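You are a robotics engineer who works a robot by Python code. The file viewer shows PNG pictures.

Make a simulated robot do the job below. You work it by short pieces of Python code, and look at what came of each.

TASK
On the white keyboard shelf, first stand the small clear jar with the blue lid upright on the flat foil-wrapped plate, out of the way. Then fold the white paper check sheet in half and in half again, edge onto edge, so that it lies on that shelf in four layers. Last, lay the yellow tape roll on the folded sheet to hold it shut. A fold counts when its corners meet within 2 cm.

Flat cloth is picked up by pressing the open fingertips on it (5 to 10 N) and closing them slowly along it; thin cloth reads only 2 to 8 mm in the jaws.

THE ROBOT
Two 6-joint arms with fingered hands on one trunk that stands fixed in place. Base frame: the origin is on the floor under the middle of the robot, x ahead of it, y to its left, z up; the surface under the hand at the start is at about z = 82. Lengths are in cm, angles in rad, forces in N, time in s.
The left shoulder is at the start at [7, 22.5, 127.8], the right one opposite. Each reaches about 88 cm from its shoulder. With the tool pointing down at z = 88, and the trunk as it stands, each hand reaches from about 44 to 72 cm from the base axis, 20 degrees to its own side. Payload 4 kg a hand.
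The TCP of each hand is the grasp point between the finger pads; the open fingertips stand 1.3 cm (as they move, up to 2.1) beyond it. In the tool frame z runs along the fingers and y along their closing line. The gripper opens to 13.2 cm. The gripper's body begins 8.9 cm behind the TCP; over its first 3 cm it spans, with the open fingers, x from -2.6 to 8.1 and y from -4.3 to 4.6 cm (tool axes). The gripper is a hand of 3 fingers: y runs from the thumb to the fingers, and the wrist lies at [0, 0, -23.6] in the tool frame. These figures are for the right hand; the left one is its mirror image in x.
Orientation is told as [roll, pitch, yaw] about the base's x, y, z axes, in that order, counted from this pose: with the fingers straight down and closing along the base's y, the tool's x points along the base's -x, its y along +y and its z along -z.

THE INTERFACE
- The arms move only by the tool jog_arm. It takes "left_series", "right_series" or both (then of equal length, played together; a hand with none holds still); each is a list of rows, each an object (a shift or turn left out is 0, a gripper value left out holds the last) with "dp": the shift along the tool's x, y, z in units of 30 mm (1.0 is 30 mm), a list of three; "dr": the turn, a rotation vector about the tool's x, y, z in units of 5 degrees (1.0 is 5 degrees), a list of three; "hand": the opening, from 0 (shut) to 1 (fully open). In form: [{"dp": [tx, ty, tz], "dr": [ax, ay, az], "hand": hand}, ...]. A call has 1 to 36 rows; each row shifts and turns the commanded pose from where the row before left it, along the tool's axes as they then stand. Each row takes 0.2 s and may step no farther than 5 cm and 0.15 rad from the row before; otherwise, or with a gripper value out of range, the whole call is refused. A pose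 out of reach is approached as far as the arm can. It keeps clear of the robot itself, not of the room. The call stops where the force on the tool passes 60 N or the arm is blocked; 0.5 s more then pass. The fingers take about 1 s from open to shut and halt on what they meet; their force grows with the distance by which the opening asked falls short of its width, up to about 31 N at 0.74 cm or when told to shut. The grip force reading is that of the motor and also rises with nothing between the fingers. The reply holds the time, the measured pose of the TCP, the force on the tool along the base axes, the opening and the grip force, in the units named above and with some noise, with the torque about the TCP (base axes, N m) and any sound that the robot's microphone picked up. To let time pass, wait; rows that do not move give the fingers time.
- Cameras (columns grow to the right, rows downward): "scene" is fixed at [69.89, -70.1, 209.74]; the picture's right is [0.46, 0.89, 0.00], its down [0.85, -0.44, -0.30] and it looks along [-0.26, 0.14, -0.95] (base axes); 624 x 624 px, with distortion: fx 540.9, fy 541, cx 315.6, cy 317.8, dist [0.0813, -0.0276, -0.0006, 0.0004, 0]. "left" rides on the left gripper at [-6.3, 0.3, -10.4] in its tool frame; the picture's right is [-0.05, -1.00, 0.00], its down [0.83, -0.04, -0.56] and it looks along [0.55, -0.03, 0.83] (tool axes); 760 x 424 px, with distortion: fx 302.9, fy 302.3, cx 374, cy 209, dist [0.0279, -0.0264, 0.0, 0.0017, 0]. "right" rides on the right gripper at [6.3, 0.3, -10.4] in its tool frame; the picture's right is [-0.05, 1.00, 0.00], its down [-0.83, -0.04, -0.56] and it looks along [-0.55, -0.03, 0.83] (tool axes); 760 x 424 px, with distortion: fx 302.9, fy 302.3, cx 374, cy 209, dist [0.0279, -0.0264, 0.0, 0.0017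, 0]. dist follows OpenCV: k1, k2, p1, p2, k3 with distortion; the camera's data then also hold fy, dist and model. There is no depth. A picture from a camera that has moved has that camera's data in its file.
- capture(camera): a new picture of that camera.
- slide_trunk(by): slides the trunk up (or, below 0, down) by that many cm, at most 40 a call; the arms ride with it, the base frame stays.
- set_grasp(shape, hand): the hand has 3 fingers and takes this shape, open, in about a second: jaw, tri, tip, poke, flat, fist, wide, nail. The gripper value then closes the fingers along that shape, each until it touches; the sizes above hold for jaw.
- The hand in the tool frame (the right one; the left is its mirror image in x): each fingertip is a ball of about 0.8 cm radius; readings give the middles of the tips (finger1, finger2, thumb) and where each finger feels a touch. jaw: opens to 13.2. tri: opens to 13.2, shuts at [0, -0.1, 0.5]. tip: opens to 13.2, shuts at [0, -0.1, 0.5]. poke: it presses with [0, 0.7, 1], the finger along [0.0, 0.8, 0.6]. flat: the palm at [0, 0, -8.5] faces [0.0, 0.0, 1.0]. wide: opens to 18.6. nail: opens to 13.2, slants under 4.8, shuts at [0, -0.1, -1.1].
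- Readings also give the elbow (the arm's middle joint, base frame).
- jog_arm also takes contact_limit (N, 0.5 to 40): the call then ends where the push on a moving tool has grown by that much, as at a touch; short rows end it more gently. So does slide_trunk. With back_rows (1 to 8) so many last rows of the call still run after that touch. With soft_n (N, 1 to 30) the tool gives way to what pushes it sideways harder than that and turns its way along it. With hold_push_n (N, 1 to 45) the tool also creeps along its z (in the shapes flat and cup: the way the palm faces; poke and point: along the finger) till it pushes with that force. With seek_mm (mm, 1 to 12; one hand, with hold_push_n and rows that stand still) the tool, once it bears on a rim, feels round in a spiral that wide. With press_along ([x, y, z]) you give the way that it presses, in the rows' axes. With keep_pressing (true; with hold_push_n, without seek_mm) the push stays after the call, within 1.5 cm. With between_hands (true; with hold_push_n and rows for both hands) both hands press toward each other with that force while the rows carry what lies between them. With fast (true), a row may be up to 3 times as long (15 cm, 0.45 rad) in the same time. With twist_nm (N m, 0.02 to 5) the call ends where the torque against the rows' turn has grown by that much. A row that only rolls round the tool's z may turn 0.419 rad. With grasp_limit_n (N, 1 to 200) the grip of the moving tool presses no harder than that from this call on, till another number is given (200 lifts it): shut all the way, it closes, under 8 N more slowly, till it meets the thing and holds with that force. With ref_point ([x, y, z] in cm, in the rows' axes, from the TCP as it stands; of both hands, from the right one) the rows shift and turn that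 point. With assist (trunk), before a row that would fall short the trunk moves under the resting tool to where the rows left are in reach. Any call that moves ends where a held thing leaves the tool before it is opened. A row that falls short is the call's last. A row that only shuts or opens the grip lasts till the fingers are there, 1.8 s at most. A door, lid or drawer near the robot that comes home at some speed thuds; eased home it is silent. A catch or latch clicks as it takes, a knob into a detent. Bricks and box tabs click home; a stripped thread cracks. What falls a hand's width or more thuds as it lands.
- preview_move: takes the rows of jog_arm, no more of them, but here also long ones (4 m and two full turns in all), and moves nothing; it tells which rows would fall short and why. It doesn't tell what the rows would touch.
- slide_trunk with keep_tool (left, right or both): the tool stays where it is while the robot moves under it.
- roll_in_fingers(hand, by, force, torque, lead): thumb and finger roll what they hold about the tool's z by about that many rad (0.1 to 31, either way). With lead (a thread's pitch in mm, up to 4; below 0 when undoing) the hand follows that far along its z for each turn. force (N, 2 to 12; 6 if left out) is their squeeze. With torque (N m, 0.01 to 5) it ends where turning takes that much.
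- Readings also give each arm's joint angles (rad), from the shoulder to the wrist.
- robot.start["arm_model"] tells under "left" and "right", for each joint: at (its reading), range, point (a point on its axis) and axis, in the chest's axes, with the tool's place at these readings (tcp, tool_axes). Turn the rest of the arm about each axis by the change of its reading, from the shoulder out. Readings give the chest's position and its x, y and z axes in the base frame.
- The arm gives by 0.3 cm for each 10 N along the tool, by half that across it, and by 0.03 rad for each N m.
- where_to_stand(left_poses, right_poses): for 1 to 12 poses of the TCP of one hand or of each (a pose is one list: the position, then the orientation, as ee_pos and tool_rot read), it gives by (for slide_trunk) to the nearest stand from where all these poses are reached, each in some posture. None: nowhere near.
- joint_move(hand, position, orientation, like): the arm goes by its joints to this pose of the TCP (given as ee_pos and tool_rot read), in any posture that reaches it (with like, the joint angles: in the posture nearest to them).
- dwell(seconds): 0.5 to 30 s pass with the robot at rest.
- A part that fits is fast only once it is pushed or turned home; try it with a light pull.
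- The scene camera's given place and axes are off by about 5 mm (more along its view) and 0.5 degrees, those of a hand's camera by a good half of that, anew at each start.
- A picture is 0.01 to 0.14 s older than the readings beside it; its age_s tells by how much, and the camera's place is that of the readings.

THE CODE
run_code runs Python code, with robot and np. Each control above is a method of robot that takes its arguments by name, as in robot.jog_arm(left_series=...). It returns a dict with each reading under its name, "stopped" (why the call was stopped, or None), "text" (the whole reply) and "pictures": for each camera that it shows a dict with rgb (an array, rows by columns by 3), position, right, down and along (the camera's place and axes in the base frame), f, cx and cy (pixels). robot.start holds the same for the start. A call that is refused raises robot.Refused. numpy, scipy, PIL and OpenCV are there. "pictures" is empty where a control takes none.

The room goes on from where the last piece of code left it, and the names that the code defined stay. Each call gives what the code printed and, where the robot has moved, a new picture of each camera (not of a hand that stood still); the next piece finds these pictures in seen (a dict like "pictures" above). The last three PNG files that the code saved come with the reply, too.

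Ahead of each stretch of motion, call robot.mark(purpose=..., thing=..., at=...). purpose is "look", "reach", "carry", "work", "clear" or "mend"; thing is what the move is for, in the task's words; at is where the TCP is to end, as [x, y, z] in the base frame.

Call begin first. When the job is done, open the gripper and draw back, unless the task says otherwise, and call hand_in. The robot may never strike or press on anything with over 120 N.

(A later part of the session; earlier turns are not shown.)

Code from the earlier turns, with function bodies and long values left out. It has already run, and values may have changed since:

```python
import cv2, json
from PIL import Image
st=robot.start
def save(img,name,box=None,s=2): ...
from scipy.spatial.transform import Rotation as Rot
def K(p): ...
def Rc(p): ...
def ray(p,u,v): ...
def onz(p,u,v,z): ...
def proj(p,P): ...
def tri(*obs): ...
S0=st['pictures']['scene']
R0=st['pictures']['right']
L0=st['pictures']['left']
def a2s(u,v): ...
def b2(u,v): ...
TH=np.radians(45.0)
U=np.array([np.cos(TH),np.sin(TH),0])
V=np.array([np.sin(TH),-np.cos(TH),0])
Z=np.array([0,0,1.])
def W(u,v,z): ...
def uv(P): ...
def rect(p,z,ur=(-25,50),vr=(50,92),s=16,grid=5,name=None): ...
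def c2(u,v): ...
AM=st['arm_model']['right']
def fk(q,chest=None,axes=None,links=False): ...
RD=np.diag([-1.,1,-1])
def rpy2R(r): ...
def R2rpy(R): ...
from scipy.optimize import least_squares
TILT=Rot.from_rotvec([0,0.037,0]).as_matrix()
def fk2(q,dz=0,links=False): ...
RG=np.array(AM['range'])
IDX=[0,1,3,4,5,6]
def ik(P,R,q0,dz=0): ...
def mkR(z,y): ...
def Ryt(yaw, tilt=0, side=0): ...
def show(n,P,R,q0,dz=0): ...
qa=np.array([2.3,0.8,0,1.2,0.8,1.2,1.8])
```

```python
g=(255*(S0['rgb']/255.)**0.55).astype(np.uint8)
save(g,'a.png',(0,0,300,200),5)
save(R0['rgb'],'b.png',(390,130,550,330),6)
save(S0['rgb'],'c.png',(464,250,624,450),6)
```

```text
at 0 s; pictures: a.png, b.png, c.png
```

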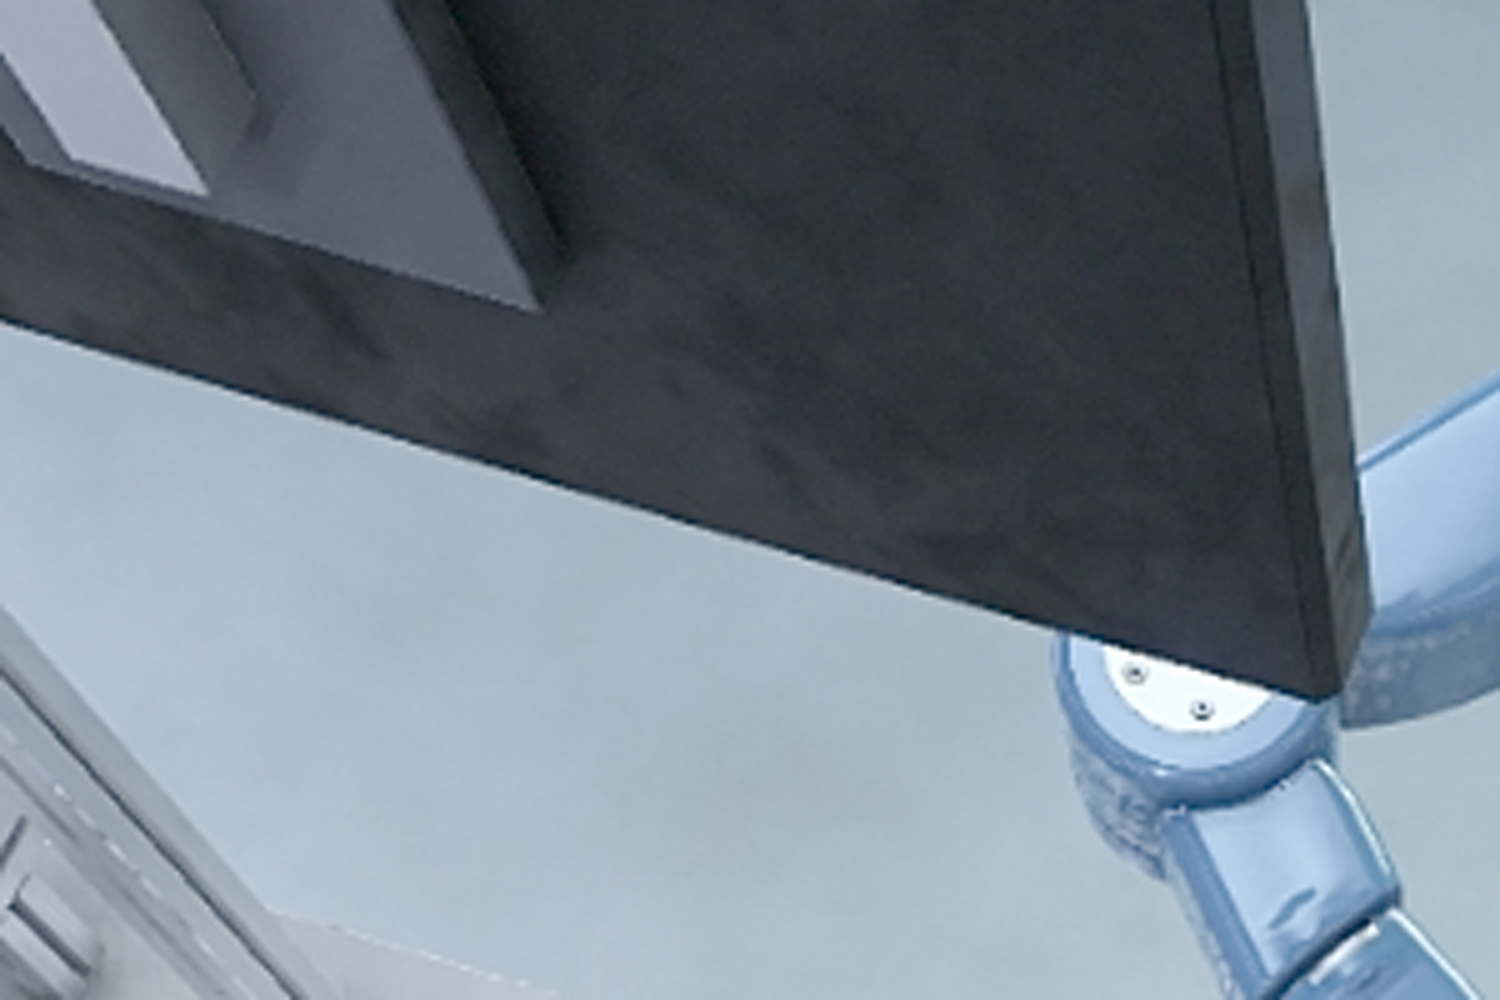

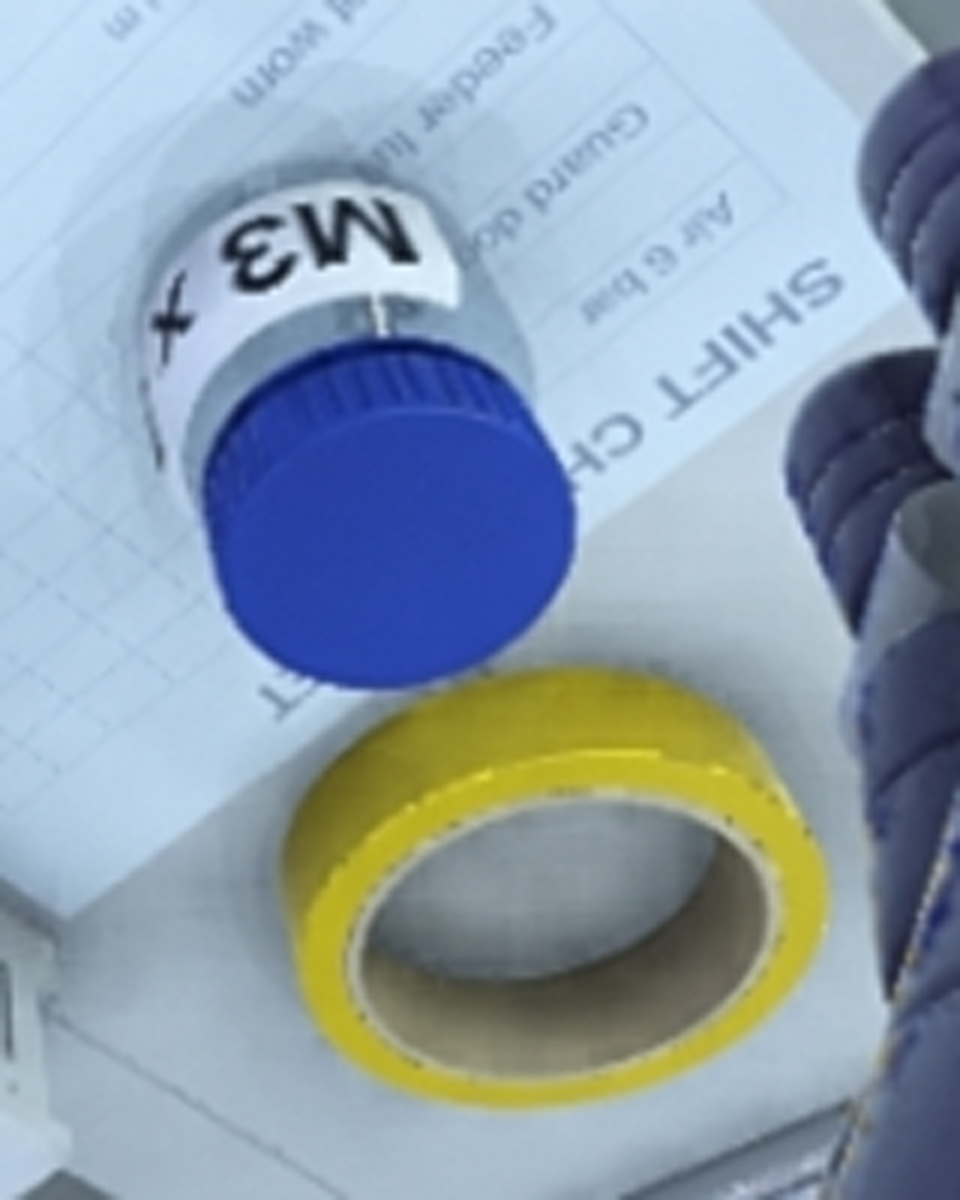

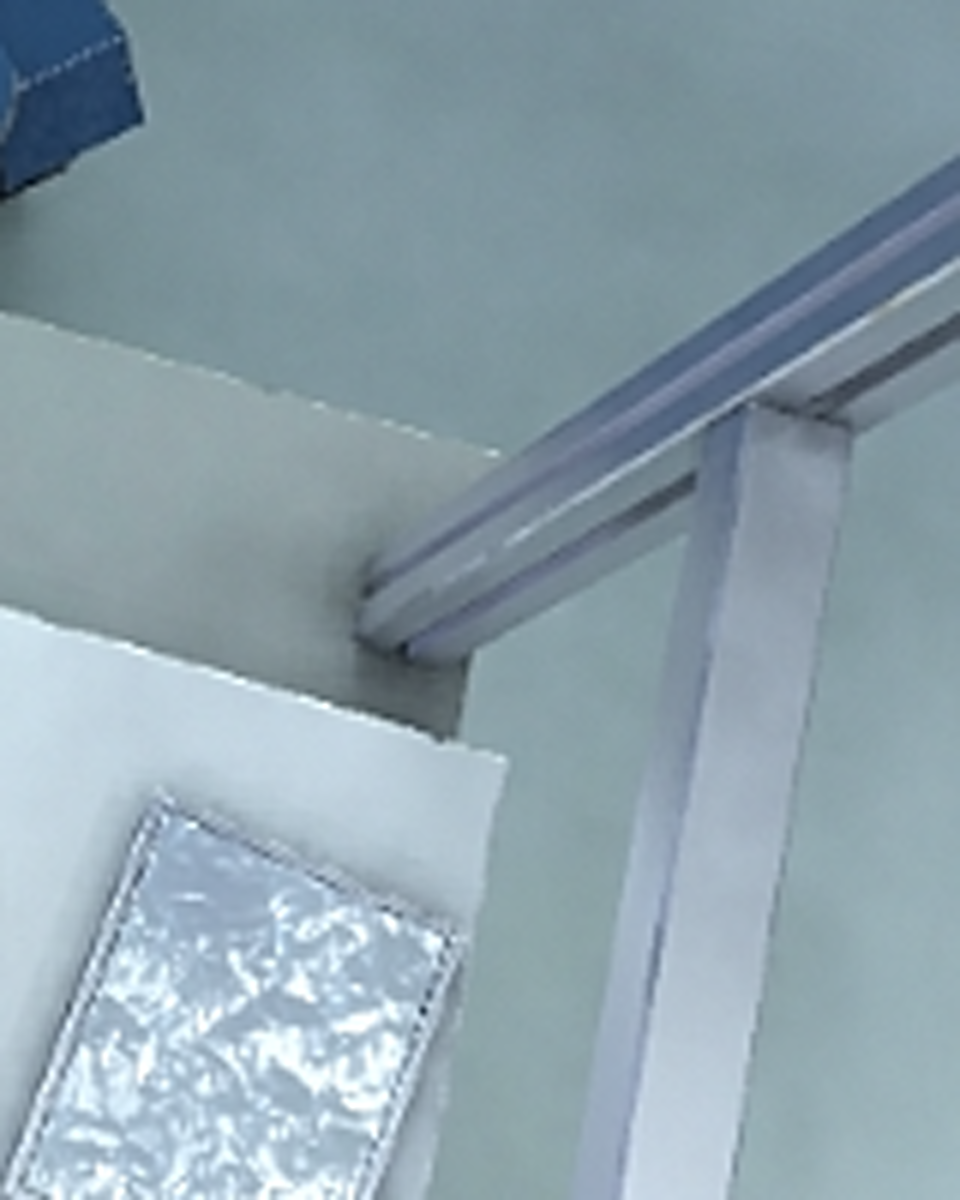

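```python
def onv(p,u_,v_,vv):
    o,d=ray(p,u_,v_); return uv(o+d*(vv-o@V)/(d@V))
for v0 in (50,55,60,65):
    print(v0,onv(S0,265,139,v0),onv(S0,108,62,v0+2.5),onv(S0,41.6,39,v0+8),onv(S0,14,32,v0+8))
print('bar',onv(S0,464+750/6,250+403/6,55.5),onv(S0,464+850/6,250+428/6,55.5))
def circ(c,r,n=60):
    t=np.linspace(0,2*np.pi,n); return np.array(c)+np.stack([r*np.cos(t),r*np.sin(t),0*t],1)
def overlay(p,curves,box,s,name,col=(255,0,0)):
    im=cv2.resize(p['rgb'][box[1]:box[3],box[0]:box[2]],None,fx=s,fy=s,interpolation=cv2.INTER_CUBIC)
    for c in curves:
        q=(proj(p,c)-np.array(box[:2])+.5)*s-.5
        for a in q: cv2.circle(im,(int(round(a[0])),int(round(a[1]))),1,col,-1)
    Image.fromarray(im).save(name)
pts=[(402,407),(575,515),(390,690),(222,560),(300,435),(520,440),(520,628),(270,650)]
for z in (88,88.5,89):
    Q=np.array([onz(R0,390+(a+.5)/6-.5,130+(b+.5)/6-.5,z) for a,b in pts])
    s=least_squares(lambda x:np.hypot(Q[:,0]-x[0],Q[:,1]-x[1])-x[2],[52,-43,2.3]);print(z,s.x,uv([s.x[0],s.x[1],z]))
cs=[circ(W(6.3,67.4,88.6),2.35),circ(W(6.3,67.4,82),2.7),circ(W(6.3,67.4,86.5),2.7),circ(W(19.1,72.4,82),5),circ(W(19.1,72.4,84.4),5),circ(W(19.1,72.4,84.4),3.8)]
overlay(R0,cs,(390,130,550,330),6,'a.png'); overlay(S0,cs,(350,330,470,440),8,'b.png')
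```

```text
50 [-24.08  50.   134.18] [-45.51  52.5  145.68] [-48.58  58.   153.99] [-52.33  58.   153.8 ]
55 [-21.64  55.   141.89] [-40.63  57.5  152.57] [-42.67  63.   160.79] [-45.97  63.   160.63]
60 [-19.2   60.   149.61] [-35.75  62.5  159.46] [-36.76  68.   167.59] [-39.6   68.   167.45]
65 [-16.76  65.   157.32] [-30.87  67.5  166.35] [-30.86  73.   174.39] [-33.24  73.   174.27]
bar [ 38.27  55.5  114.21] [ 41.1   55.5  114.39]
88 [ 52.48 -42.95   2.42] [ 6.74 67.48 88.  ]
88.5 [ 52.11 -43.09   2.36] [ 6.38 67.32 88.5 ]
89 [ 51.74 -43.24   2.3 ] [ 6.01 67.16 89.  ]
at 0 s; pictures: a.png, b.png
```

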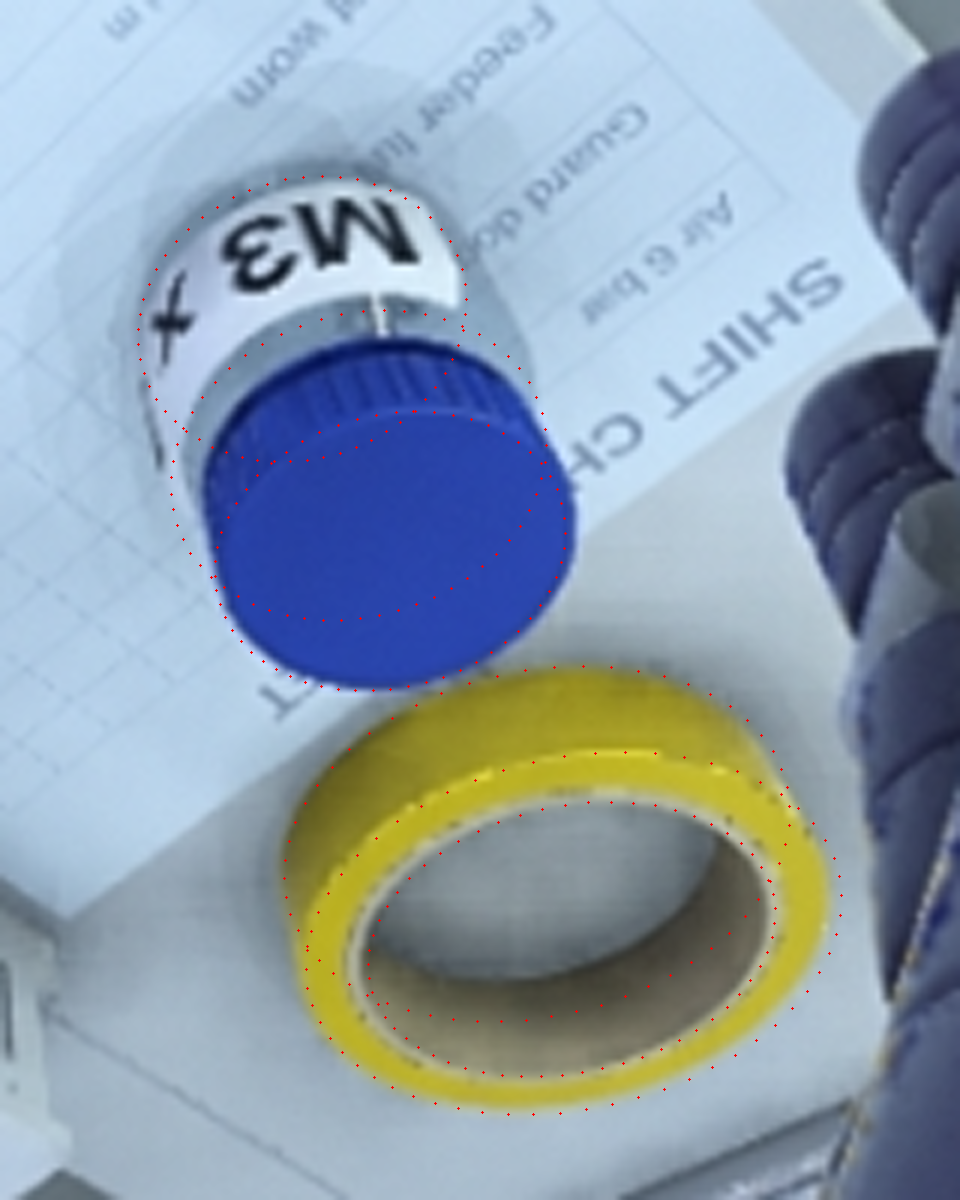

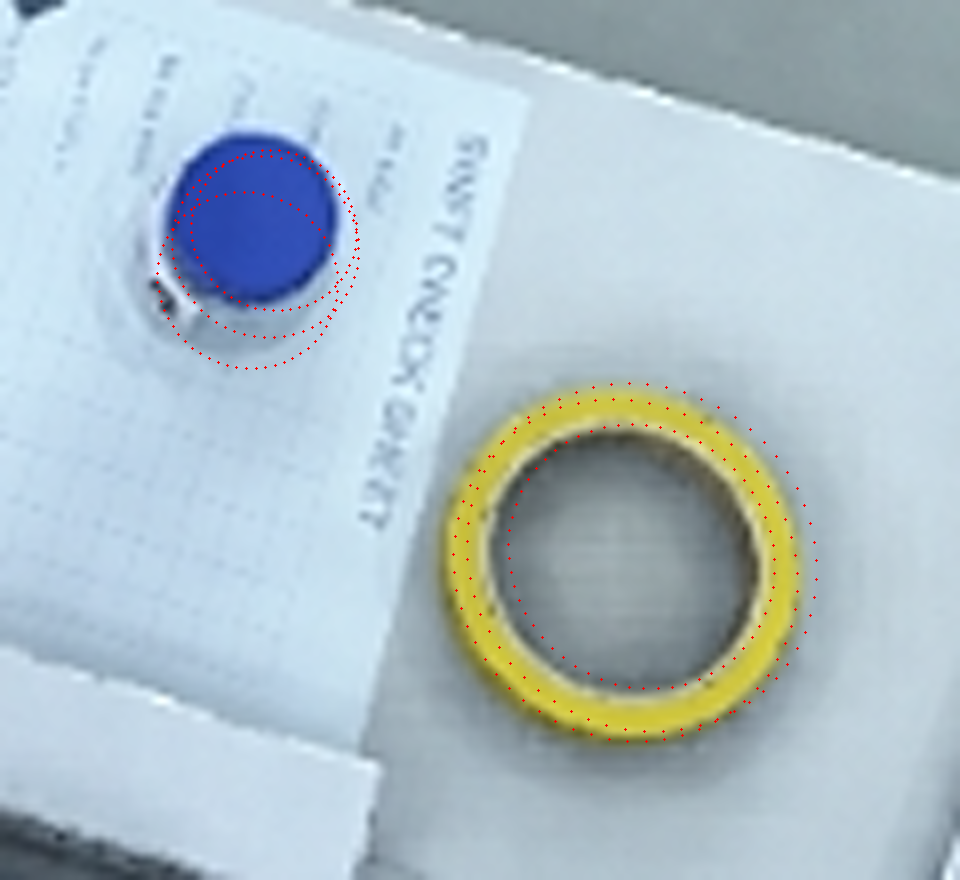

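```python
qb=np.array([2.4,0.8,0,1.5,-1.0,-0.6,-0.5])
for dz in (-10,-14):
  for az,t in ((-10,15),(-10,25),(10,15),(10,25)):
    show(f'jar az{az} t{t}',W(6.2,67.3,85.5),Ryt(az,t),qb,dz)
    show(f'   +8      ',W(6.2,67.3,94),Ryt(az,t),qb,dz)
    show(f'   plate   ',W(36,72,86.5),Ryt(az+10,t),qb,dz)
```

```text
jar az-10 t15 dz -10 err 0.00 [ 2.45  0.86  1.87 -1.39 -0.49 -0.82] elbow [-15.63  50.76 131.74] wrist [  2.69  62.29 108.33]
   +8       dz -10 err 0.00 [ 2.73  0.93  1.91 -1.28 -0.73 -0.94] elbow [-20.12  48.12 134.02] wrist [  2.69  62.29 116.83]
   plate    dz -10 err 0.00 [ 1.81  0.05  0.72  0.   -0.81 -1.62] elbow [ 11.9   46.05 121.91] wrist [ 31.67  67.68 109.33]
jar az-10 t25 dz -10 err 0.00 [ 2.53  1.05  2.   -1.98 -0.52 -0.4 ] elbow [-20.92  50.41 128.9 ] wrist [  0.47  59.12 106.92]
   +8       dz -10 err 0.00 [ 2.88  1.21  2.05 -1.74 -0.84 -0.71] elbow [-26.73  47.84 127.65] wrist [  0.47  59.12 115.42]
   plate    dz -10 err 0.00 [ 1.94  0.06  1.05  0.01 -0.44 -1.64] elbow [ 11.15  45.63 126.02] wrist [ 28.93  64.94 107.92]
jar az10 t15 dz -10 err 0.00 [ 2.47  0.93  1.82 -1.2  -0.49 -1.39] elbow [-17.44  50.81 130.72] wrist [  1.19  63.79 108.33]
   +8       dz -10 err 0.00 [ 2.75  1.    1.86 -1.18 -0.75 -1.43] elbow [-21.83  48.28 132.52] wrist [  1.19  63.79 116.83]
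   plate    dz -10 err 0.00 [ 1.78  0.09  0.66  0.12 -0.87 -2.07] elbow [ 11.14  46.86 120.95] wrist [ 30.45  69.41 109.33]
jar az10 t25 dz -10 err 0.00 [ 2.59  1.2   1.92 -1.66 -0.5  -1.16] elbow [-24.67  49.68 125.91] wrist [ -1.98  61.57 106.92]
   +8       dz -10 err 0.29 [ 2.97  1.38  1.97 -1.59 -0.91 -1.29] elbow [-29.11  47.51 123.03] wrist [ -1.6   61.76 115.46]
   plate    dz -10 err 0.00 [ 1.91  0.12  0.98 -2.84  0.54  0.86] elbow [  9.74  47.12 125.05] wrist [ 26.95  67.78 107.92]
jar az-10 t15 dz -14 err 0.00 [ 2.58  0.89  1.89 -1.33 -0.6  -0.88] elbow [-17.94  49.45 128.97] wrist [  2.69  62.29 108.33]
   +8       dz -14 err 0.00 [ 2.82  0.91  1.9  -1.2  -0.82 -1.  ] elbow [-21.05  46.75 131.38] wrist [  2.69  62.29 116.83]
   plate    dz -14 err 0.00 [ 1.89  0.05  0.75 -0.   -0.86 -1.62] elbow [ 11.48  45.65 120.45] wrist [ 31.67  67.68 109.33]
jar az-10 t25 dz -14 err 0.00 [ 2.69  1.13  2.03 -1.84 -0.66 -0.58] elbow [-24.02  49.01 124.67] wrist [  0.47  59.12 106.92]
   +8       dz -14 err 0.18 [ 2.97  1.16  2.04 -1.62 -0.89 -0.77] elbow [-26.84  46.86 125.64] wrist [  0.72  59.21 115.42]
   plate    dz -14 err 0.00 [ 2.03  0.06  1.08  0.   -0.49 -1.63] elbow [ 10.46  44.99 124.57] wrist [ 28.93  64.94 107.92]
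jar az10 t15 dz -14 err 0.00 [ 2.6   0.96  1.85 -1.19 -0.62 -1.41] elbow [-19.72  49.53 127.72] wrist [  1.19  63.79 108.33]
   +8       dz -14 err 0.00 [ 2.84  0.98  1.85 -1.11 -0.84 -1.46] elbow [-22.62  47.04 129.84] wrist [  1.19  63.79 116.83]
   plate    dz -14 err 0.00 [ 1.86  0.09  0.7   0.11 -0.92 -2.06] elbow [ 10.76  46.51 119.54] wrist [ 30.45  69.41 109.33]
jar az10 t25 dz -14 err 0.00 [ 2.79  1.32  1.95 -1.64 -0.72 -1.24] elbow [-27.8   48.22 120.03] wrist [ -1.98  61.57 106.92]
   +8       dz -14 err 0.96 [ 2.97  1.21  1.94 -1.4  -0.87 -1.33] elbow [-27.37  47.05 124.42] wrist [ -0.78  62.23 115.53]
   plate    dz -14 err 0.16 [ 2.    0.13  1.02 -2.86  0.58  0.89] elbow [  8.99  46.6  123.64] wrist [ 26.78  67.83 107.84]
at 0 s; pictures: none, as the robot has not moved
```

```python
from scipy.interpolate import CubicSpline, PchipInterpolator
from scipy.spatial.transform import Slerp, RotationSpline
last=st; DZ=0.0
def pose(r=None):
    r=r or last; return np.array(r['right_ee_pos'],float),rpy2R(r['right_tool_rot'])
def rows_from(poses,start=None):
    P,R=start or pose(); rows=[]
    for p in poses:
        Pn,Rn=p[0],p[1]
        row={'dp':(R.T@(Pn-P)/3).tolist(),'dr':(Rot.from_matrix(R.T@Rn).as_rotvec()/np.radians(5)).tolist()}
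        if len(p)>2 and p[2] is not None: row['hand']=float(np.clip(p[2],0,1))
        rows.append(row);P,R=Pn,Rn
    return rows
def path(wps,vmax=3.0,wmax=0.13,start=None,hand=None,n=None,ease=True):
    # smooth path through waypoints (P,R); hand=(h0,h1,t0,t1)
    P0,R0_=start or pose()
    Ps=np.array([P0]+[w[0] for w in wps]);Rs=Rot.from_matrix([R0_]+[w[1] for w in wps])
    d=[max(np.linalg.norm(Ps[i+1]-Ps[i])/vmax,(Rs[i].inv()*Rs[i+1]).magnitude()/wmax,1e-3) for i in range(len(Ps)-1)]
    s=np.r_[0,np.cumsum(d)]
    fp=PchipInterpolator(s,Ps@np.array([U,V,Z]).T) ; fr=Slerp(s,Rs)
    ss=np.linspace(0,s[-1],400);pp=fp(ss)@np.array([U,V,Z]);rr=fr(ss)
    c=np.r_[0,np.cumsum(np.maximum(np.linalg.norm(np.diff(pp,axis=0),axis=1)/vmax,(rr[:-1].inv()*rr[1:]).magnitude()/wmax)+1e-9)]
    N=n or int(np.ceil(c[-1]+(2 if ease else 0)))
    w=np.ones(N)
    if ease and N>=4: w[0]=w[-1]=.33;w[1]=w[-2]=.7
    t=np.clip(np.interp(np.cumsum(w)/w.sum()*c[-1],c,ss),0,s[-1])
    out=[]
    for i,ti in enumerate(t):
        h=None
        if hand:
            f=np.clip(((i+1)/N-hand[2])/(hand[3]-hand[2]),0,1);h=hand[0]+(hand[1]-hand[0])*f
        out.append((fp(ti)@np.array([U,V,Z]),fr(ti).as_matrix(),h))
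    return out
def mon_clear(e):
    e=uv(e);best=99
    for v0 in np.arange(51,67,1.):
        du=max(0,e[0]-(-24+.49*(v0-50)));dv=max(0,v0-3.3-e[1],e[1]-v0-1);dz=max(0,134.2+1.54*(v0-50)-e[2])
        best=min(best,np.linalg.norm([du,dv,dz]))
    return best
def check(poses,q0=None,dz=None,every=3):
    q=np.array(last['right_joint angles']) if q0 is None else q0; dz=DZ if dz is None else dz; mc=99;me=0;mj=0
    for i,p in enumerate(poses):
        qn,e=ik(p[0],p[1],q,dz);mj=max(mj,np.abs(qn-q).max());q=qn;L=fk2(q,dz,True)[2];mc=min(mc,mon_clear(L[3]));me=max(me,e)
        if every and (i%every==0 or i==len(poses)-1): print(i,uv(p[0]),'e%.2f'%e,q[IDX],'elb',uv(L[3]).round(0),'wr',uv(L[5]).round(0),'mon %.1f'%mon_clear(L[3]))
    print('rows',len(poses),'max err %.2f'%me,'max joint step %.2f'%mj,'monitor %.1f'%mc); return q
def rep(r):
    global last,DZ
    last=r;P,R=pose();DZ=r['chest position'][2]-127.79
    print('t',r['time'],'stop',r['stopped'],'| tcp',uv(P),'rpy',r['right_tool_rot'],'F',uv(r['right_force']),'w',r['right_gripper_width'],'gf',r['right_grasp_force'],'dz %.1f'%DZ)
    print('   q',r['right_joint angles'],'elb',uv(r['right_elbow']),'tips',[uv(P+R@np.array(t)).round(2).tolist() for t in r['right_fingertips']])
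    return r
def go(poses,start=None,**kw):
    return rep(robot.jog_arm(right_series=rows_from(poses,start),**kw))
RJ=Ryt(3,25)
qg=show('grasp',W(6.2,67.3,85.6),RJ,qb,-14)
q0=np.array(st['right_joint angles'])
for t in np.linspace(0,1,11):
    P,R,L=fk2(q0+(qg-q0)*t,-7,True)
    print('%.1f'%t,uv(P),[uv(P+R@np.array(x)).round(1).tolist() for x in st['right_fingertips']],uv(L[3]),'%.1f'%mon_clear(L[3]))
print(mon_clear(st['right_elbow']))
RP=Ryt(3,27)
pp=path([(W(8,67.6,89.8),RJ),(W(19,69.5,91.2),RJ),(W(34,72,90.5),RP),(W(36,72.4,87.6),RP)],start=(W(6.2,67.3,85.6),RJ))
check(pp,qg,-14,2)
```

```text
grasp dz -14 err 0.00 [ 2.77  1.27  1.99 -1.72 -0.71 -1.01] elbow [-27.01  48.42 121.27] wrist [ -1.23  60.62 107.02]
0.0 [-4.6  65.32 91.47] [[-0.2, 59.2, 91.0], [1.5, 60.9, 91.0], [-9.9, 70.7, 91.1]] [-30.22  47.21 120.33] 15.4
0.1 [-3.91 73.62 93.13] [[-2.2, 67.0, 90.0], [0.0, 67.8, 90.4], [-6.7, 80.2, 95.3]] [-30.09  47.31 121.19] 14.6
0.2 [-1.51 79.99 97.37] [[-3.1, 74.9, 92.1], [-0.7, 74.6, 92.2], [-1.0, 85.8, 102.0]] [-29.91  47.43 122.04] 13.7
0.3 [  2.67  83.21 102.61] [[-1.9, 81.6, 96.9], [0.1, 80.4, 96.1], [6.6, 86.1, 108.3]] [-29.68  47.55 122.88] 12.9
0.4 [  7.97  82.91 107.04] [[2.0, 85.4, 103.2], [3.1, 84.1, 101.5], [13.9, 81.7, 111.5]] [-29.41  47.68 123.7 ] 12.0
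0.5 [ 13.18  79.6  109.17] [[8.1, 85.2, 109.0], [8.0, 84.5, 106.7], [18.9, 74.9, 110.3]] [-29.09  47.82 124.51] 11.2
0.6 [ 16.91  74.58 108.32] [[14.9, 80.8, 112.0], [13.9, 81.3, 109.8], [20.1, 68.5, 105.4]] [-28.72  47.97 125.31] 10.4
0.7 [ 18.09  69.56 104.83] [[20.0, 73.7, 110.8], [18.8, 75.4, 109.5], [17.5, 64.8, 99.1]] [-28.31  48.12 126.08] 9.7
0.8 [16.33 66.14 99.9 ] [[21.4, 66.5, 105.5], [20.7, 68.8, 105.4], [12.2, 64.9, 93.8]] [-27.86  48.27 126.83] 8.9
0.9 [12.05 65.39 95.25] [[18.0, 61.7, 98.1], [18.5, 64.0, 98.9], [6.3, 68.2, 91.3]] [-27.37  48.44 127.56] 8.2
1.0 [ 6.38 67.48 92.6 ] [[10.7, 61.4, 91.7], [12.3, 62.9, 92.7], [1.5, 73.2, 92.3]] [-26.83  48.6  128.26] 7.5
8.446937766995912
0 [ 6.41 67.33 86.53] e0.00 [ 2.79  1.27  1.99 -1.7  -0.72 -1.02] elb [-27.  48. 122.] wr [ -1.  61. 108.] mon 14.1
2 [ 9.1  67.79 90.18] e0.00 [ 2.75  1.01  1.96 -1.46 -0.59 -1.04] elb [-22.  48. 128.] wr [  2.  61. 112.] mon 7.6
4 [14.73 68.77 91.02] e0.00 [ 2.58  0.66  1.84 -1.02 -0.36 -1.2 ] elb [-12.  48. 133.] wr [  7.  62. 112.] mon 11.8
6 [20.42 69.74 91.2 ] e0.00 [ 2.45  0.43  1.7  -0.52 -0.31 -1.51] elb [ -4.  47. 134.] wr [ 13.  63. 113.] mon 19.3
8 [26.13 70.67 91.09] e0.00 [ 2.34  0.26  1.53 -0.17 -0.34 -1.71] elb [  2.  46. 133.] wr [ 18.  64. 112.] mon 25.5
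10 [31.82 71.61 90.76] e0.00 [ 2.22  0.14  1.32 -0.   -0.41 -1.76] elb [  7.  45. 130.] wr [ 24.  65. 112.] mon 30.7
12 [35.59 72.31 88.46] e0.00 [ 2.08  0.08  1.14  0.05 -0.46 -1.75] elb [  9.  45. 126.] wr [ 28.  65. 110.] mon 34.3
13 [36.  72.4 87.6] e0.00 [ 2.05  0.08  1.11  0.05 -0.46 -1.74] elb [ 10.  45. 125.] wr [ 28.  65. 109.] mon 35.0
rows 14 max err 0.00 max joint step 0.26 monitor 7.6
at 0 s; pictures: none, as the robot has not moved
```

```python
JAR=W(6.25,67.3,85.6)
for dz,az,t in ((-12,-12,30),(-12,-15,32)):
    RJ=Ryt(az,t)
    s0=(np.array(st['right_ee_pos'])+[0,0,dz],rpy2R(st['right_tool_rot']))
    fw=np.array([np.cos(np.radians(az)),np.sin(np.radians(az)),0])
    pa=path([(JAR-fw*7+Z*0.9,Ryt(az*.8,8)),(JAR,RJ)],start=s0,vmax=2.5,wmax=.08)
    q=check(pa,np.array(st['right_joint angles']),dz,2)
    RP=Ryt(-12,34)
    pp=path([(W(8,67.6,89.5),RJ),(W(19,69.5,90.6),Ryt(-15,33)),(W(34,72,90),RP),(W(36,72.4,87.6),RP)],start=(JAR,RJ))
    check(pp,q,dz,2)
```

```text
0 [-3.71 65.06 86.48] e0.00 [2.83 1.35 1.84 1.69 1.2  1.87] elb [-28.  48. 121.] wr [ -4.  65. 110.] mon 14.5
2 [-0.61 62.75 86.5 ] e0.00 [2.81 1.29 1.96 1.65 1.09 2.08] elb [-27.  48. 123.] wr [ -1.  62. 110.] mon 12.7
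4 [ 2.75 61.44 86.5 ] e0.00 [2.75 1.17 2.06 1.59 0.9  2.35] elb [-25.  49. 126.] wr [  1.  58. 110.] mon 9.7
6 [ 4.76 62.37 86.3 ] e0.00 [2.73 1.18 2.12 1.36 0.82 2.55] elb [-25.  49. 126.] wr [  1.  56. 109.] mon 10.2
8 [ 6.06 65.09 85.87] e0.00 [2.68 1.18 2.11 1.12 0.71 2.74] elb [-25.  49. 125.] wr [  0.  56. 107.] mon 10.7
10 [ 6.25 67.3  85.6 ] e0.00 [2.65 1.2  2.07 1.   0.66 2.81] elb [-25.  49. 124.] wr [ -0.  57. 106.] mon 11.3
rows 11 max err 0.00 max joint step 0.22 monitor 9.7
0 [ 6.47 67.34 86.51] e0.00 [2.68 1.2  2.08 1.04 0.68 2.78] elb [-25.  49. 125.] wr [  0.  57. 107.] mon 11.0
2 [ 9.28 67.82 89.85] e0.00 [2.66 0.95 2.06 1.15 0.56 2.89] elb [-20.  49. 131.] wr [  3.  58. 110.] mon 6.2
4 [14.82 68.78 90.47] e0.84 [2.51 0.59 1.93 1.36 0.33 3.  ] elb [ -9.  48. 135.] wr [  8.  59. 111.] mon 13.9
6 [20.39 69.73 90.6 ] e0.83 [2.4  0.35 1.8  1.59 0.21 3.  ] elb [ -1.  46. 136.] wr [ 14.  60. 111.] mon 22.0
8 [25.97 70.64 90.51] e0.00 [2.31 0.19 1.66 1.74 0.16 2.99] elb [  4.  45. 134.] wr [ 19.  60. 110.] mon 27.7
10 [31.54 71.56 90.24] e0.00 [2.2  0.08 1.46 2.39 0.18 2.42] elb [  8.  44. 132.] wr [ 24.  60. 110.] mon 32.3
12 [35.52 72.3  88.39] e0.00 [2.08 0.02 1.27 2.62 0.23 2.24] elb [ 11.  44. 128.] wr [ 28.  61. 108.] mon 35.6
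13 [36.  72.4 87.6] e0.00 [2.05 0.01 1.24 2.63 0.24 2.24] elb [ 11.  44. 127.] wr [ 29.  61. 107.] mon 36.2
rows 14 max err 0.99 max joint step 0.35 monitor 6.2
0 [-3.65 65.03 86.48] e0.00 [2.83 1.35 1.84 1.69 1.19 1.87] elb [-28.  48. 121.] wr [ -4.  65. 110.] mon 14.3
2 [-0.25 62.56 86.5 ] e0.00 [2.79 1.26 1.97 1.67 1.05 2.11] elb [-27.  48. 124.] wr [ -1.  61. 110.] mon 11.8
4 [ 3.07 61.25 86.5 ] e0.00 [2.73 1.13 2.07 1.59 0.87 2.42] elb [-24.  49. 127.] wr [  1.  58. 110.] mon 8.8
6 [ 4.92 62.17 86.3 ] e0.00 [2.72 1.16 2.14 1.32 0.81 2.65] elb [-25.  49. 126.] wr [  1.  56. 109.] mon 9.7
8 [ 6.08 64.96 85.87] e0.00 [2.67 1.18 2.14 1.03 0.73 2.87] elb [-25.  49. 125.] wr [  1.  56. 107.] mon 10.6
10 [ 6.25 67.3  85.6 ] e0.00 [2.63 1.19 2.1  0.89 0.68 2.96] elb [-25.  49. 125.] wr [ -0.  56. 106.] mon 11.2
rows 11 max err 0.00 max joint step 0.22 monitor 8.8
0 [ 6.47 67.34 86.51] e0.00 [2.66 1.19 2.11 0.93 0.7  2.93] elb [-25.  49. 125.] wr [  0.  56. 107.] mon 11.0
2 [ 9.28 67.82 89.85] e0.16 [2.66 0.96 2.08 1.07 0.58 3.  ] elb [-20.  49. 130.] wr [  3.  57. 110.] mon 6.2
4 [14.82 68.78 90.47] e1.16 [2.51 0.59 1.93 1.38 0.33 3.  ] elb [ -9.  48. 135.] wr [  9.  59. 111.] mon 14.0
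6 [20.39 69.73 90.6 ] e0.83 [2.4  0.35 1.8  1.59 0.21 3.  ] elb [ -1.  46. 136.] wr [ 14.  60. 111.] mon 22.0
8 [25.97 70.64 90.51] e0.00 [2.31 0.19 1.66 1.74 0.16 2.99] elb [  4.  45. 134.] wr [ 19.  60. 110.] mon 27.7
10 [31.54 71.56 90.24] e0.00 [2.2  0.08 1.46 2.39 0.18 2.42] elb [  8.  44. 132.] wr [ 24.  60. 110.] mon 32.3
12 [35.52 72.3  88.39] e0.00 [2.08 0.02 1.27 2.62 0.23 2.24] elb [ 11.  44. 128.] wr [ 28.  61. 108.] mon 35.6
13 [36.  72.4 87.6] e0.00 [2.05 0.01 1.24 2.63 0.24 2.24] elb [ 11.  44. 127.] wr [ 29.  61. 107.] mon 36.2
rows 14 max err 1.16 max joint step 0.35 monitor 6.2
at 0 s; pictures: none, as the robot has not moved
```

```python
for dz,az,t,azp in ((-12,-3,28,-18),):
    RJ=Ryt(az,t)
    s0=(np.array(st['right_ee_pos'])+[0,0,dz],rpy2R(st['right_tool_rot']))
    fw=np.array([np.cos(np.radians(az)),np.sin(np.radians(az)),0])
    pa=path([(JAR-fw*7+Z*0.9,Ryt(az*.8,6)),(JAR,RJ)],start=s0,vmax=2.5,wmax=.08)
    q=check(pa,np.array(st['right_joint angles']),dz,2)
    RP=Ryt(azp,t)
    pp=path([(W(8,67.6,89.0),RJ),(W(19,69.5,90.2),Ryt(-8,t)),(W(33.5,72,89.8),RP),(W(35.5,72.4,87.6),RP)],start=(JAR,RJ))
    check(pp,q,dz,2)
```

```text
0 [-3.68 65.06 86.48] e0.00 [2.83 1.35 1.84 1.69 1.19 1.86] elb [-28.  48. 121.] wr [ -4.  65. 110.] mon 14.3
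2 [-0.42 62.79 86.5 ] e0.00 [2.79 1.26 1.95 1.68 1.06 2.02] elb [-27.  48. 124.] wr [ -1.  62. 110.] mon 12.0
4 [ 2.96 62.26 86.45] e0.00 [2.76 1.21 2.04 1.58 0.9  2.19] elb [-26.  49. 125.] wr [  0.  59. 110.] mon 10.8
6 [ 5.11 63.71 86.13] e0.00 [2.75 1.25 2.07 1.37 0.8  2.33] elb [-26.  49. 124.] wr [ -0.  58. 108.] mon 11.9
8 [ 6.16 66.55 85.69] e0.00 [2.71 1.27 2.04 1.21 0.68 2.42] elb [-27.  49. 123.] wr [ -1.  59. 107.] mon 12.9
9 [ 6.25 67.3  85.6 ] e0.00 [2.7  1.28 2.03 1.19 0.65 2.43] elb [-27.  49. 123.] wr [ -1.  59. 106.] mon 13.1
rows 10 max err 0.00 max joint step 0.22 monitor 10.0
0 [ 6.54 67.35 86.54] e0.00 [2.72 1.27 2.03 1.22 0.67 2.41] elb [-27.  49. 123.] wr [ -1.  59. 107.] mon 12.6
2 [10.04 67.95 89.52] e0.00 [2.64 0.93 1.99 1.38 0.47 2.55] elb [-19.  49. 131.] wr [  3.  60. 110.] mon 6.5
4 [15.88 68.96 90.12] e0.00 [2.48 0.57 1.88 1.62 0.26 2.66] elb [ -8.  48. 135.] wr [  9.  60. 111.] mon 14.9
6 [21.76 69.97 90.19] e0.00 [2.36 0.32 1.72 2.13 0.2  2.41] elb [  0.  46. 135.] wr [ 15.  61. 111.] mon 23.2
8 [27.64 70.96 90.1 ] e0.00 [2.25 0.15 1.51 2.58 0.26 2.18] elb [  6.  45. 133.] wr [ 22.  61. 111.] mon 29.6
10 [33.5 72.  89.8] e0.00 [2.12 0.03 1.25 2.76 0.41 2.17] elb [ 10.  44. 129.] wr [ 28.  62. 111.] mon 34.8
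12 [35.5 72.4 87.6] e0.00 [2.02 0.   1.12 2.79 0.43 2.17] elb [ 12.  44. 126.] wr [ 30.  63. 108.] mon 36.8
rows 13 max err 0.00 max joint step 0.28 monitor 6.5
at 0 s; pictures: none, as the robot has not moved
```

```python
robot.mark(purpose="reach",thing="small clear jar with the blue lid",at=JAR.tolist())
rep(robot.slide_trunk(by=-12))
pa=path([(JAR-fw*7+Z*0.9,Ryt(az*.8,6)),(JAR,RJ)],vmax=2.5,wmax=.08,hand=(1,.7,.5,1))
pv=robot.preview_move(right_series=rows_from(pa));print(pv['text'])
```

```text
t 2.1 stop None | tcp [-4.   65.34 86.18] rpy [-0.002, -0.009, 0.002] F [ 0.35 -0.35 -0.5 ] w 13.17 gf 0.2 dz -11.9
   q [2.897, 1.452, 0.0, 1.847, 1.606, 1.278, 1.857] elb [-30.67  46.34 118.99] tips [[0.39, 59.23, 85.68], [2.09, 60.96, 85.68], [-9.24, 70.69, 85.81]]
every row is in reach
right fingertips at the last pose, as now bent (base frame): [[50.9, -36.3, 85.6], [52.9, -36.4, 86.8], [51.0, -51.2, 86.1]]
at 2 s; pictures: scene, right, left
```

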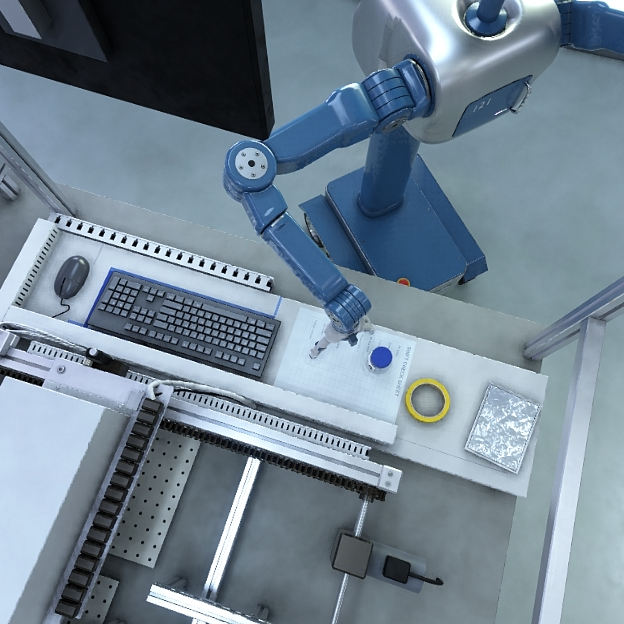

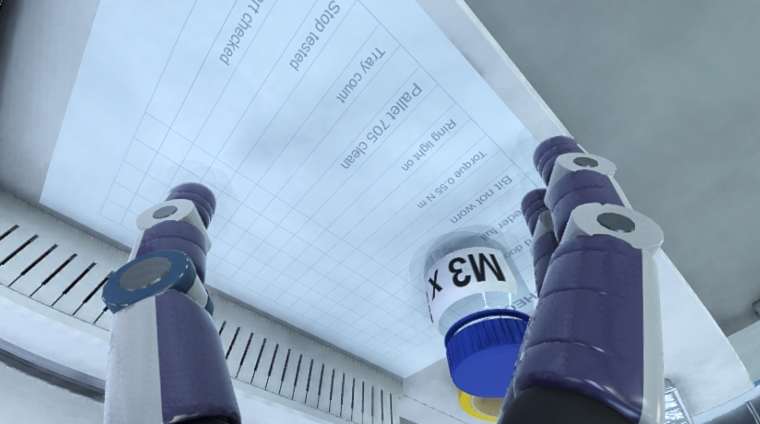

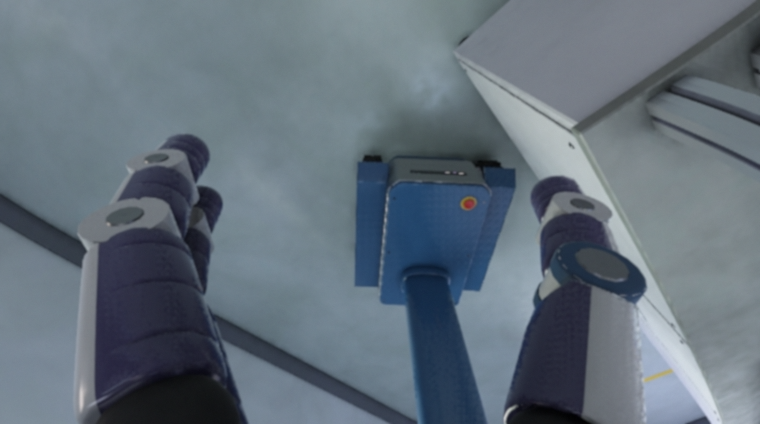

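```python
R1=seen['right'];S1=seen['scene']
def gray(im): return cv2.cvtColor(im,cv2.COLOR_RGB2GRAY).astype(np.float32)
for z in (81.4,81.7,82,82.3,82.6):
    a=gray(rect(R0,z,(-8,2),(60,70),20,0));b=gray(rect(R1,z,(-8,2),(60,70),20,0))
    a-=cv2.GaussianBlur(a,(0,0),8);b-=cv2.GaussianBlur(b,(0,0),8)
    (dx,dy),s_=cv2.phaseCorrelate(a,cv2.GaussianBlur(b,(0,0),1),cv2.createHanningWindow(a.shape[::-1],cv2.CV_32F));print(z,dx/20,dy/20,s_)
rect(R1,82,ur=(-25,35),vr=(50,90),s=22,name='a.png')
cs=[circ(W(6.25,67.3,88.7),2.35),circ(W(6.25,67.3,82),2.7),circ(W(6.25,67.3,86.5),2.7)]
overlay(R1,cs,(390,210,570,424),5,'b.png')
```

```text
81.4 -0.004403951960691188 0.15157295341177174 0.931560693359375
81.7 -0.0363098710217308 0.11515920942638758 0.8790408145904541
82 -0.06974828726498643 0.07126586677766297 0.9120575102806091
82.3 -0.11853696869843589 0.02235932728383645 0.8778269096374511
82.6 -0.15550232797455338 -0.017790183628331135 0.863631502532959
at 2 s; pictures: a.png, b.png
```

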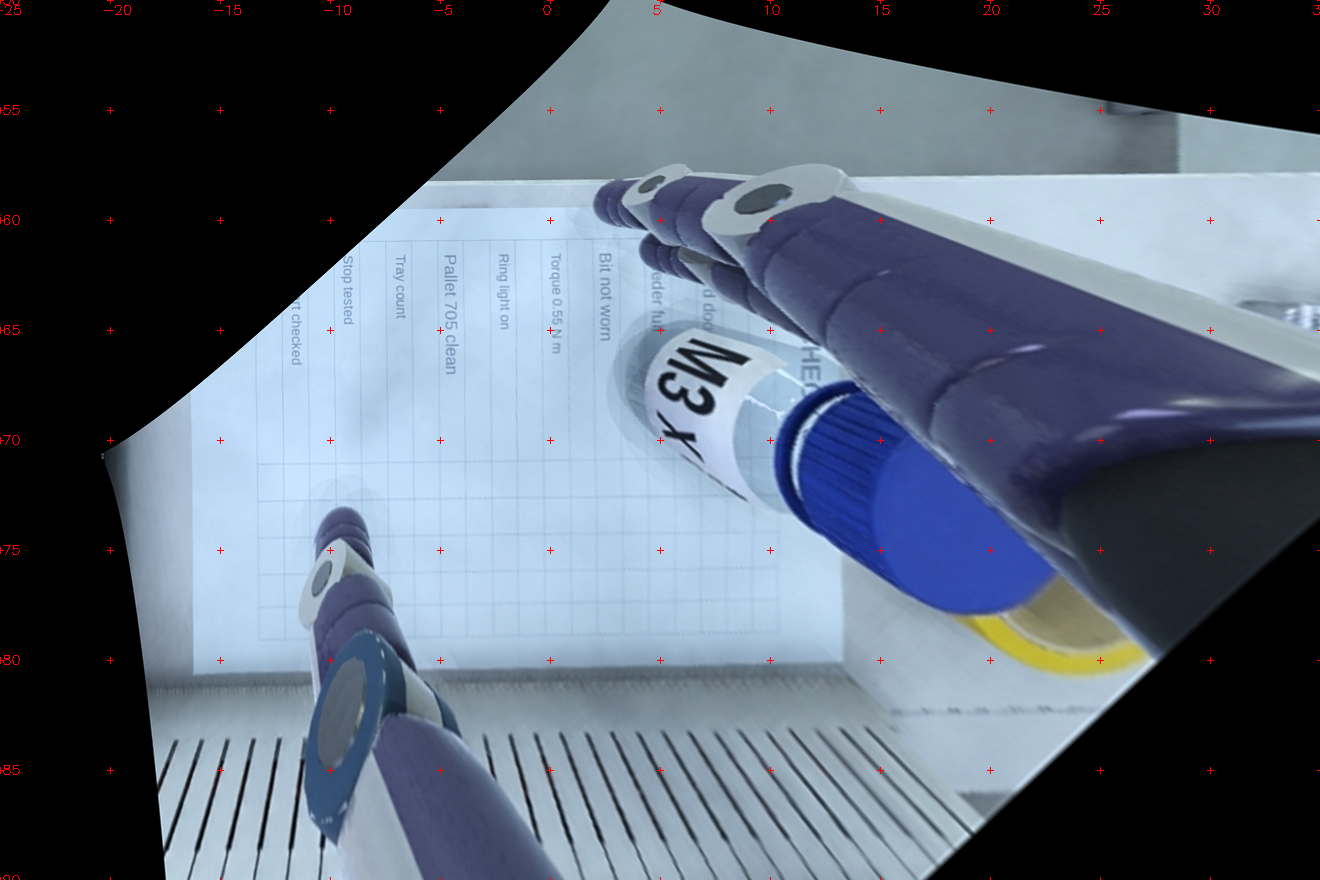

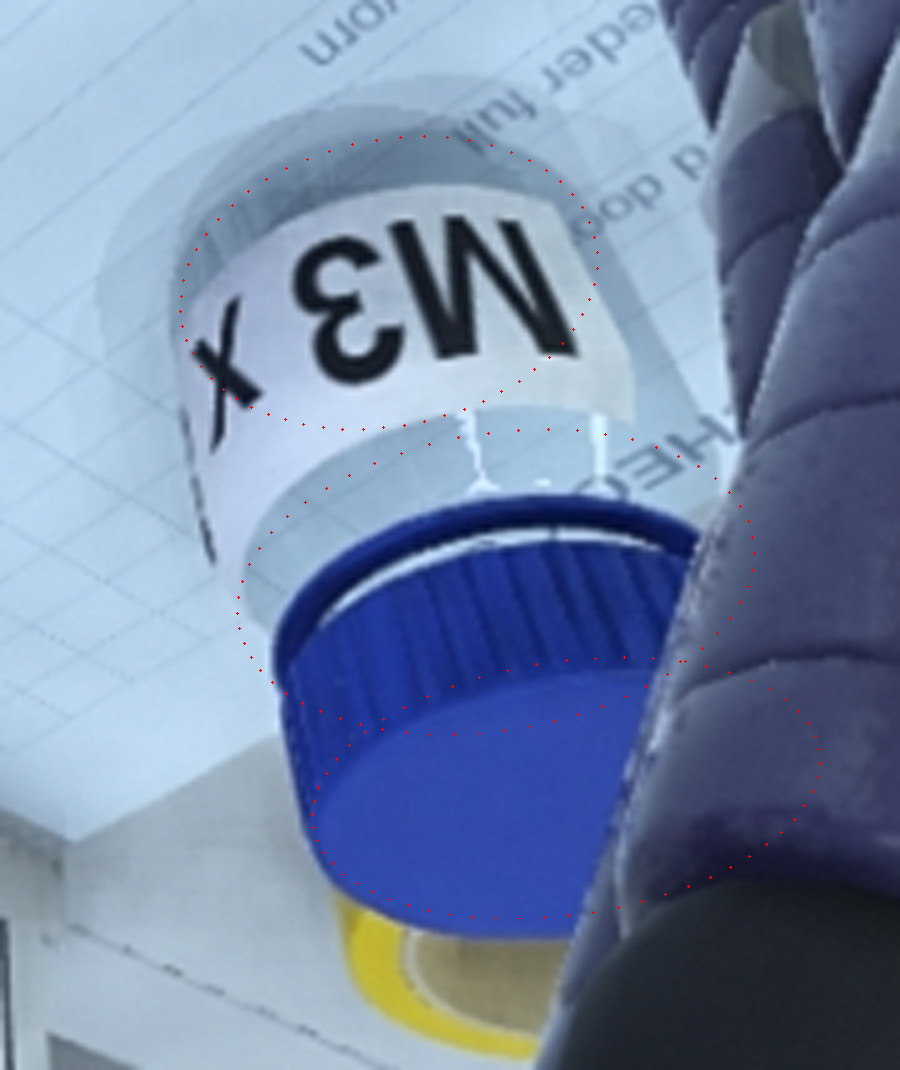

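```python
JT=W(6.05,67.3,84.7); JAR=JT-1.1*RJ[:,2]
robot.mark(purpose="reach",thing="small clear jar with the blue lid",at=JAR.tolist())
pa=path([(JAR-fw*6.8+Z*0.7,Ryt(az*.8,6)),(JAR,RJ)],vmax=2.5,wmax=.08,hand=(1,.68,.55,1))
r=go(pa)
overlay(robot.capture(camera='right')['pictures']['right'],[circ(W(6.05,67.3,89),2.35),circ(W(6.05,67.3,82),2.7)],(150,0,600,424),2,'a.png')
```

```text
t 6.0 stop None | tcp [ 4.4  63.17 87.02] rpy [-0.03, -0.324, -0.018] F [-1.77  1.2   1.5 ] w 11.6 gf 0.1 dz -11.9
   q [2.88, 1.44, 0.0, 2.117, 1.292, 1.023, 2.267] elb [-30.54  46.11 119.25] tips [[8.62, 57.9, 86.12], [10.18, 59.54, 86.73], [-0.5, 67.96, 86.87]]
at 6 s; pictures: scene, right, a.png
```

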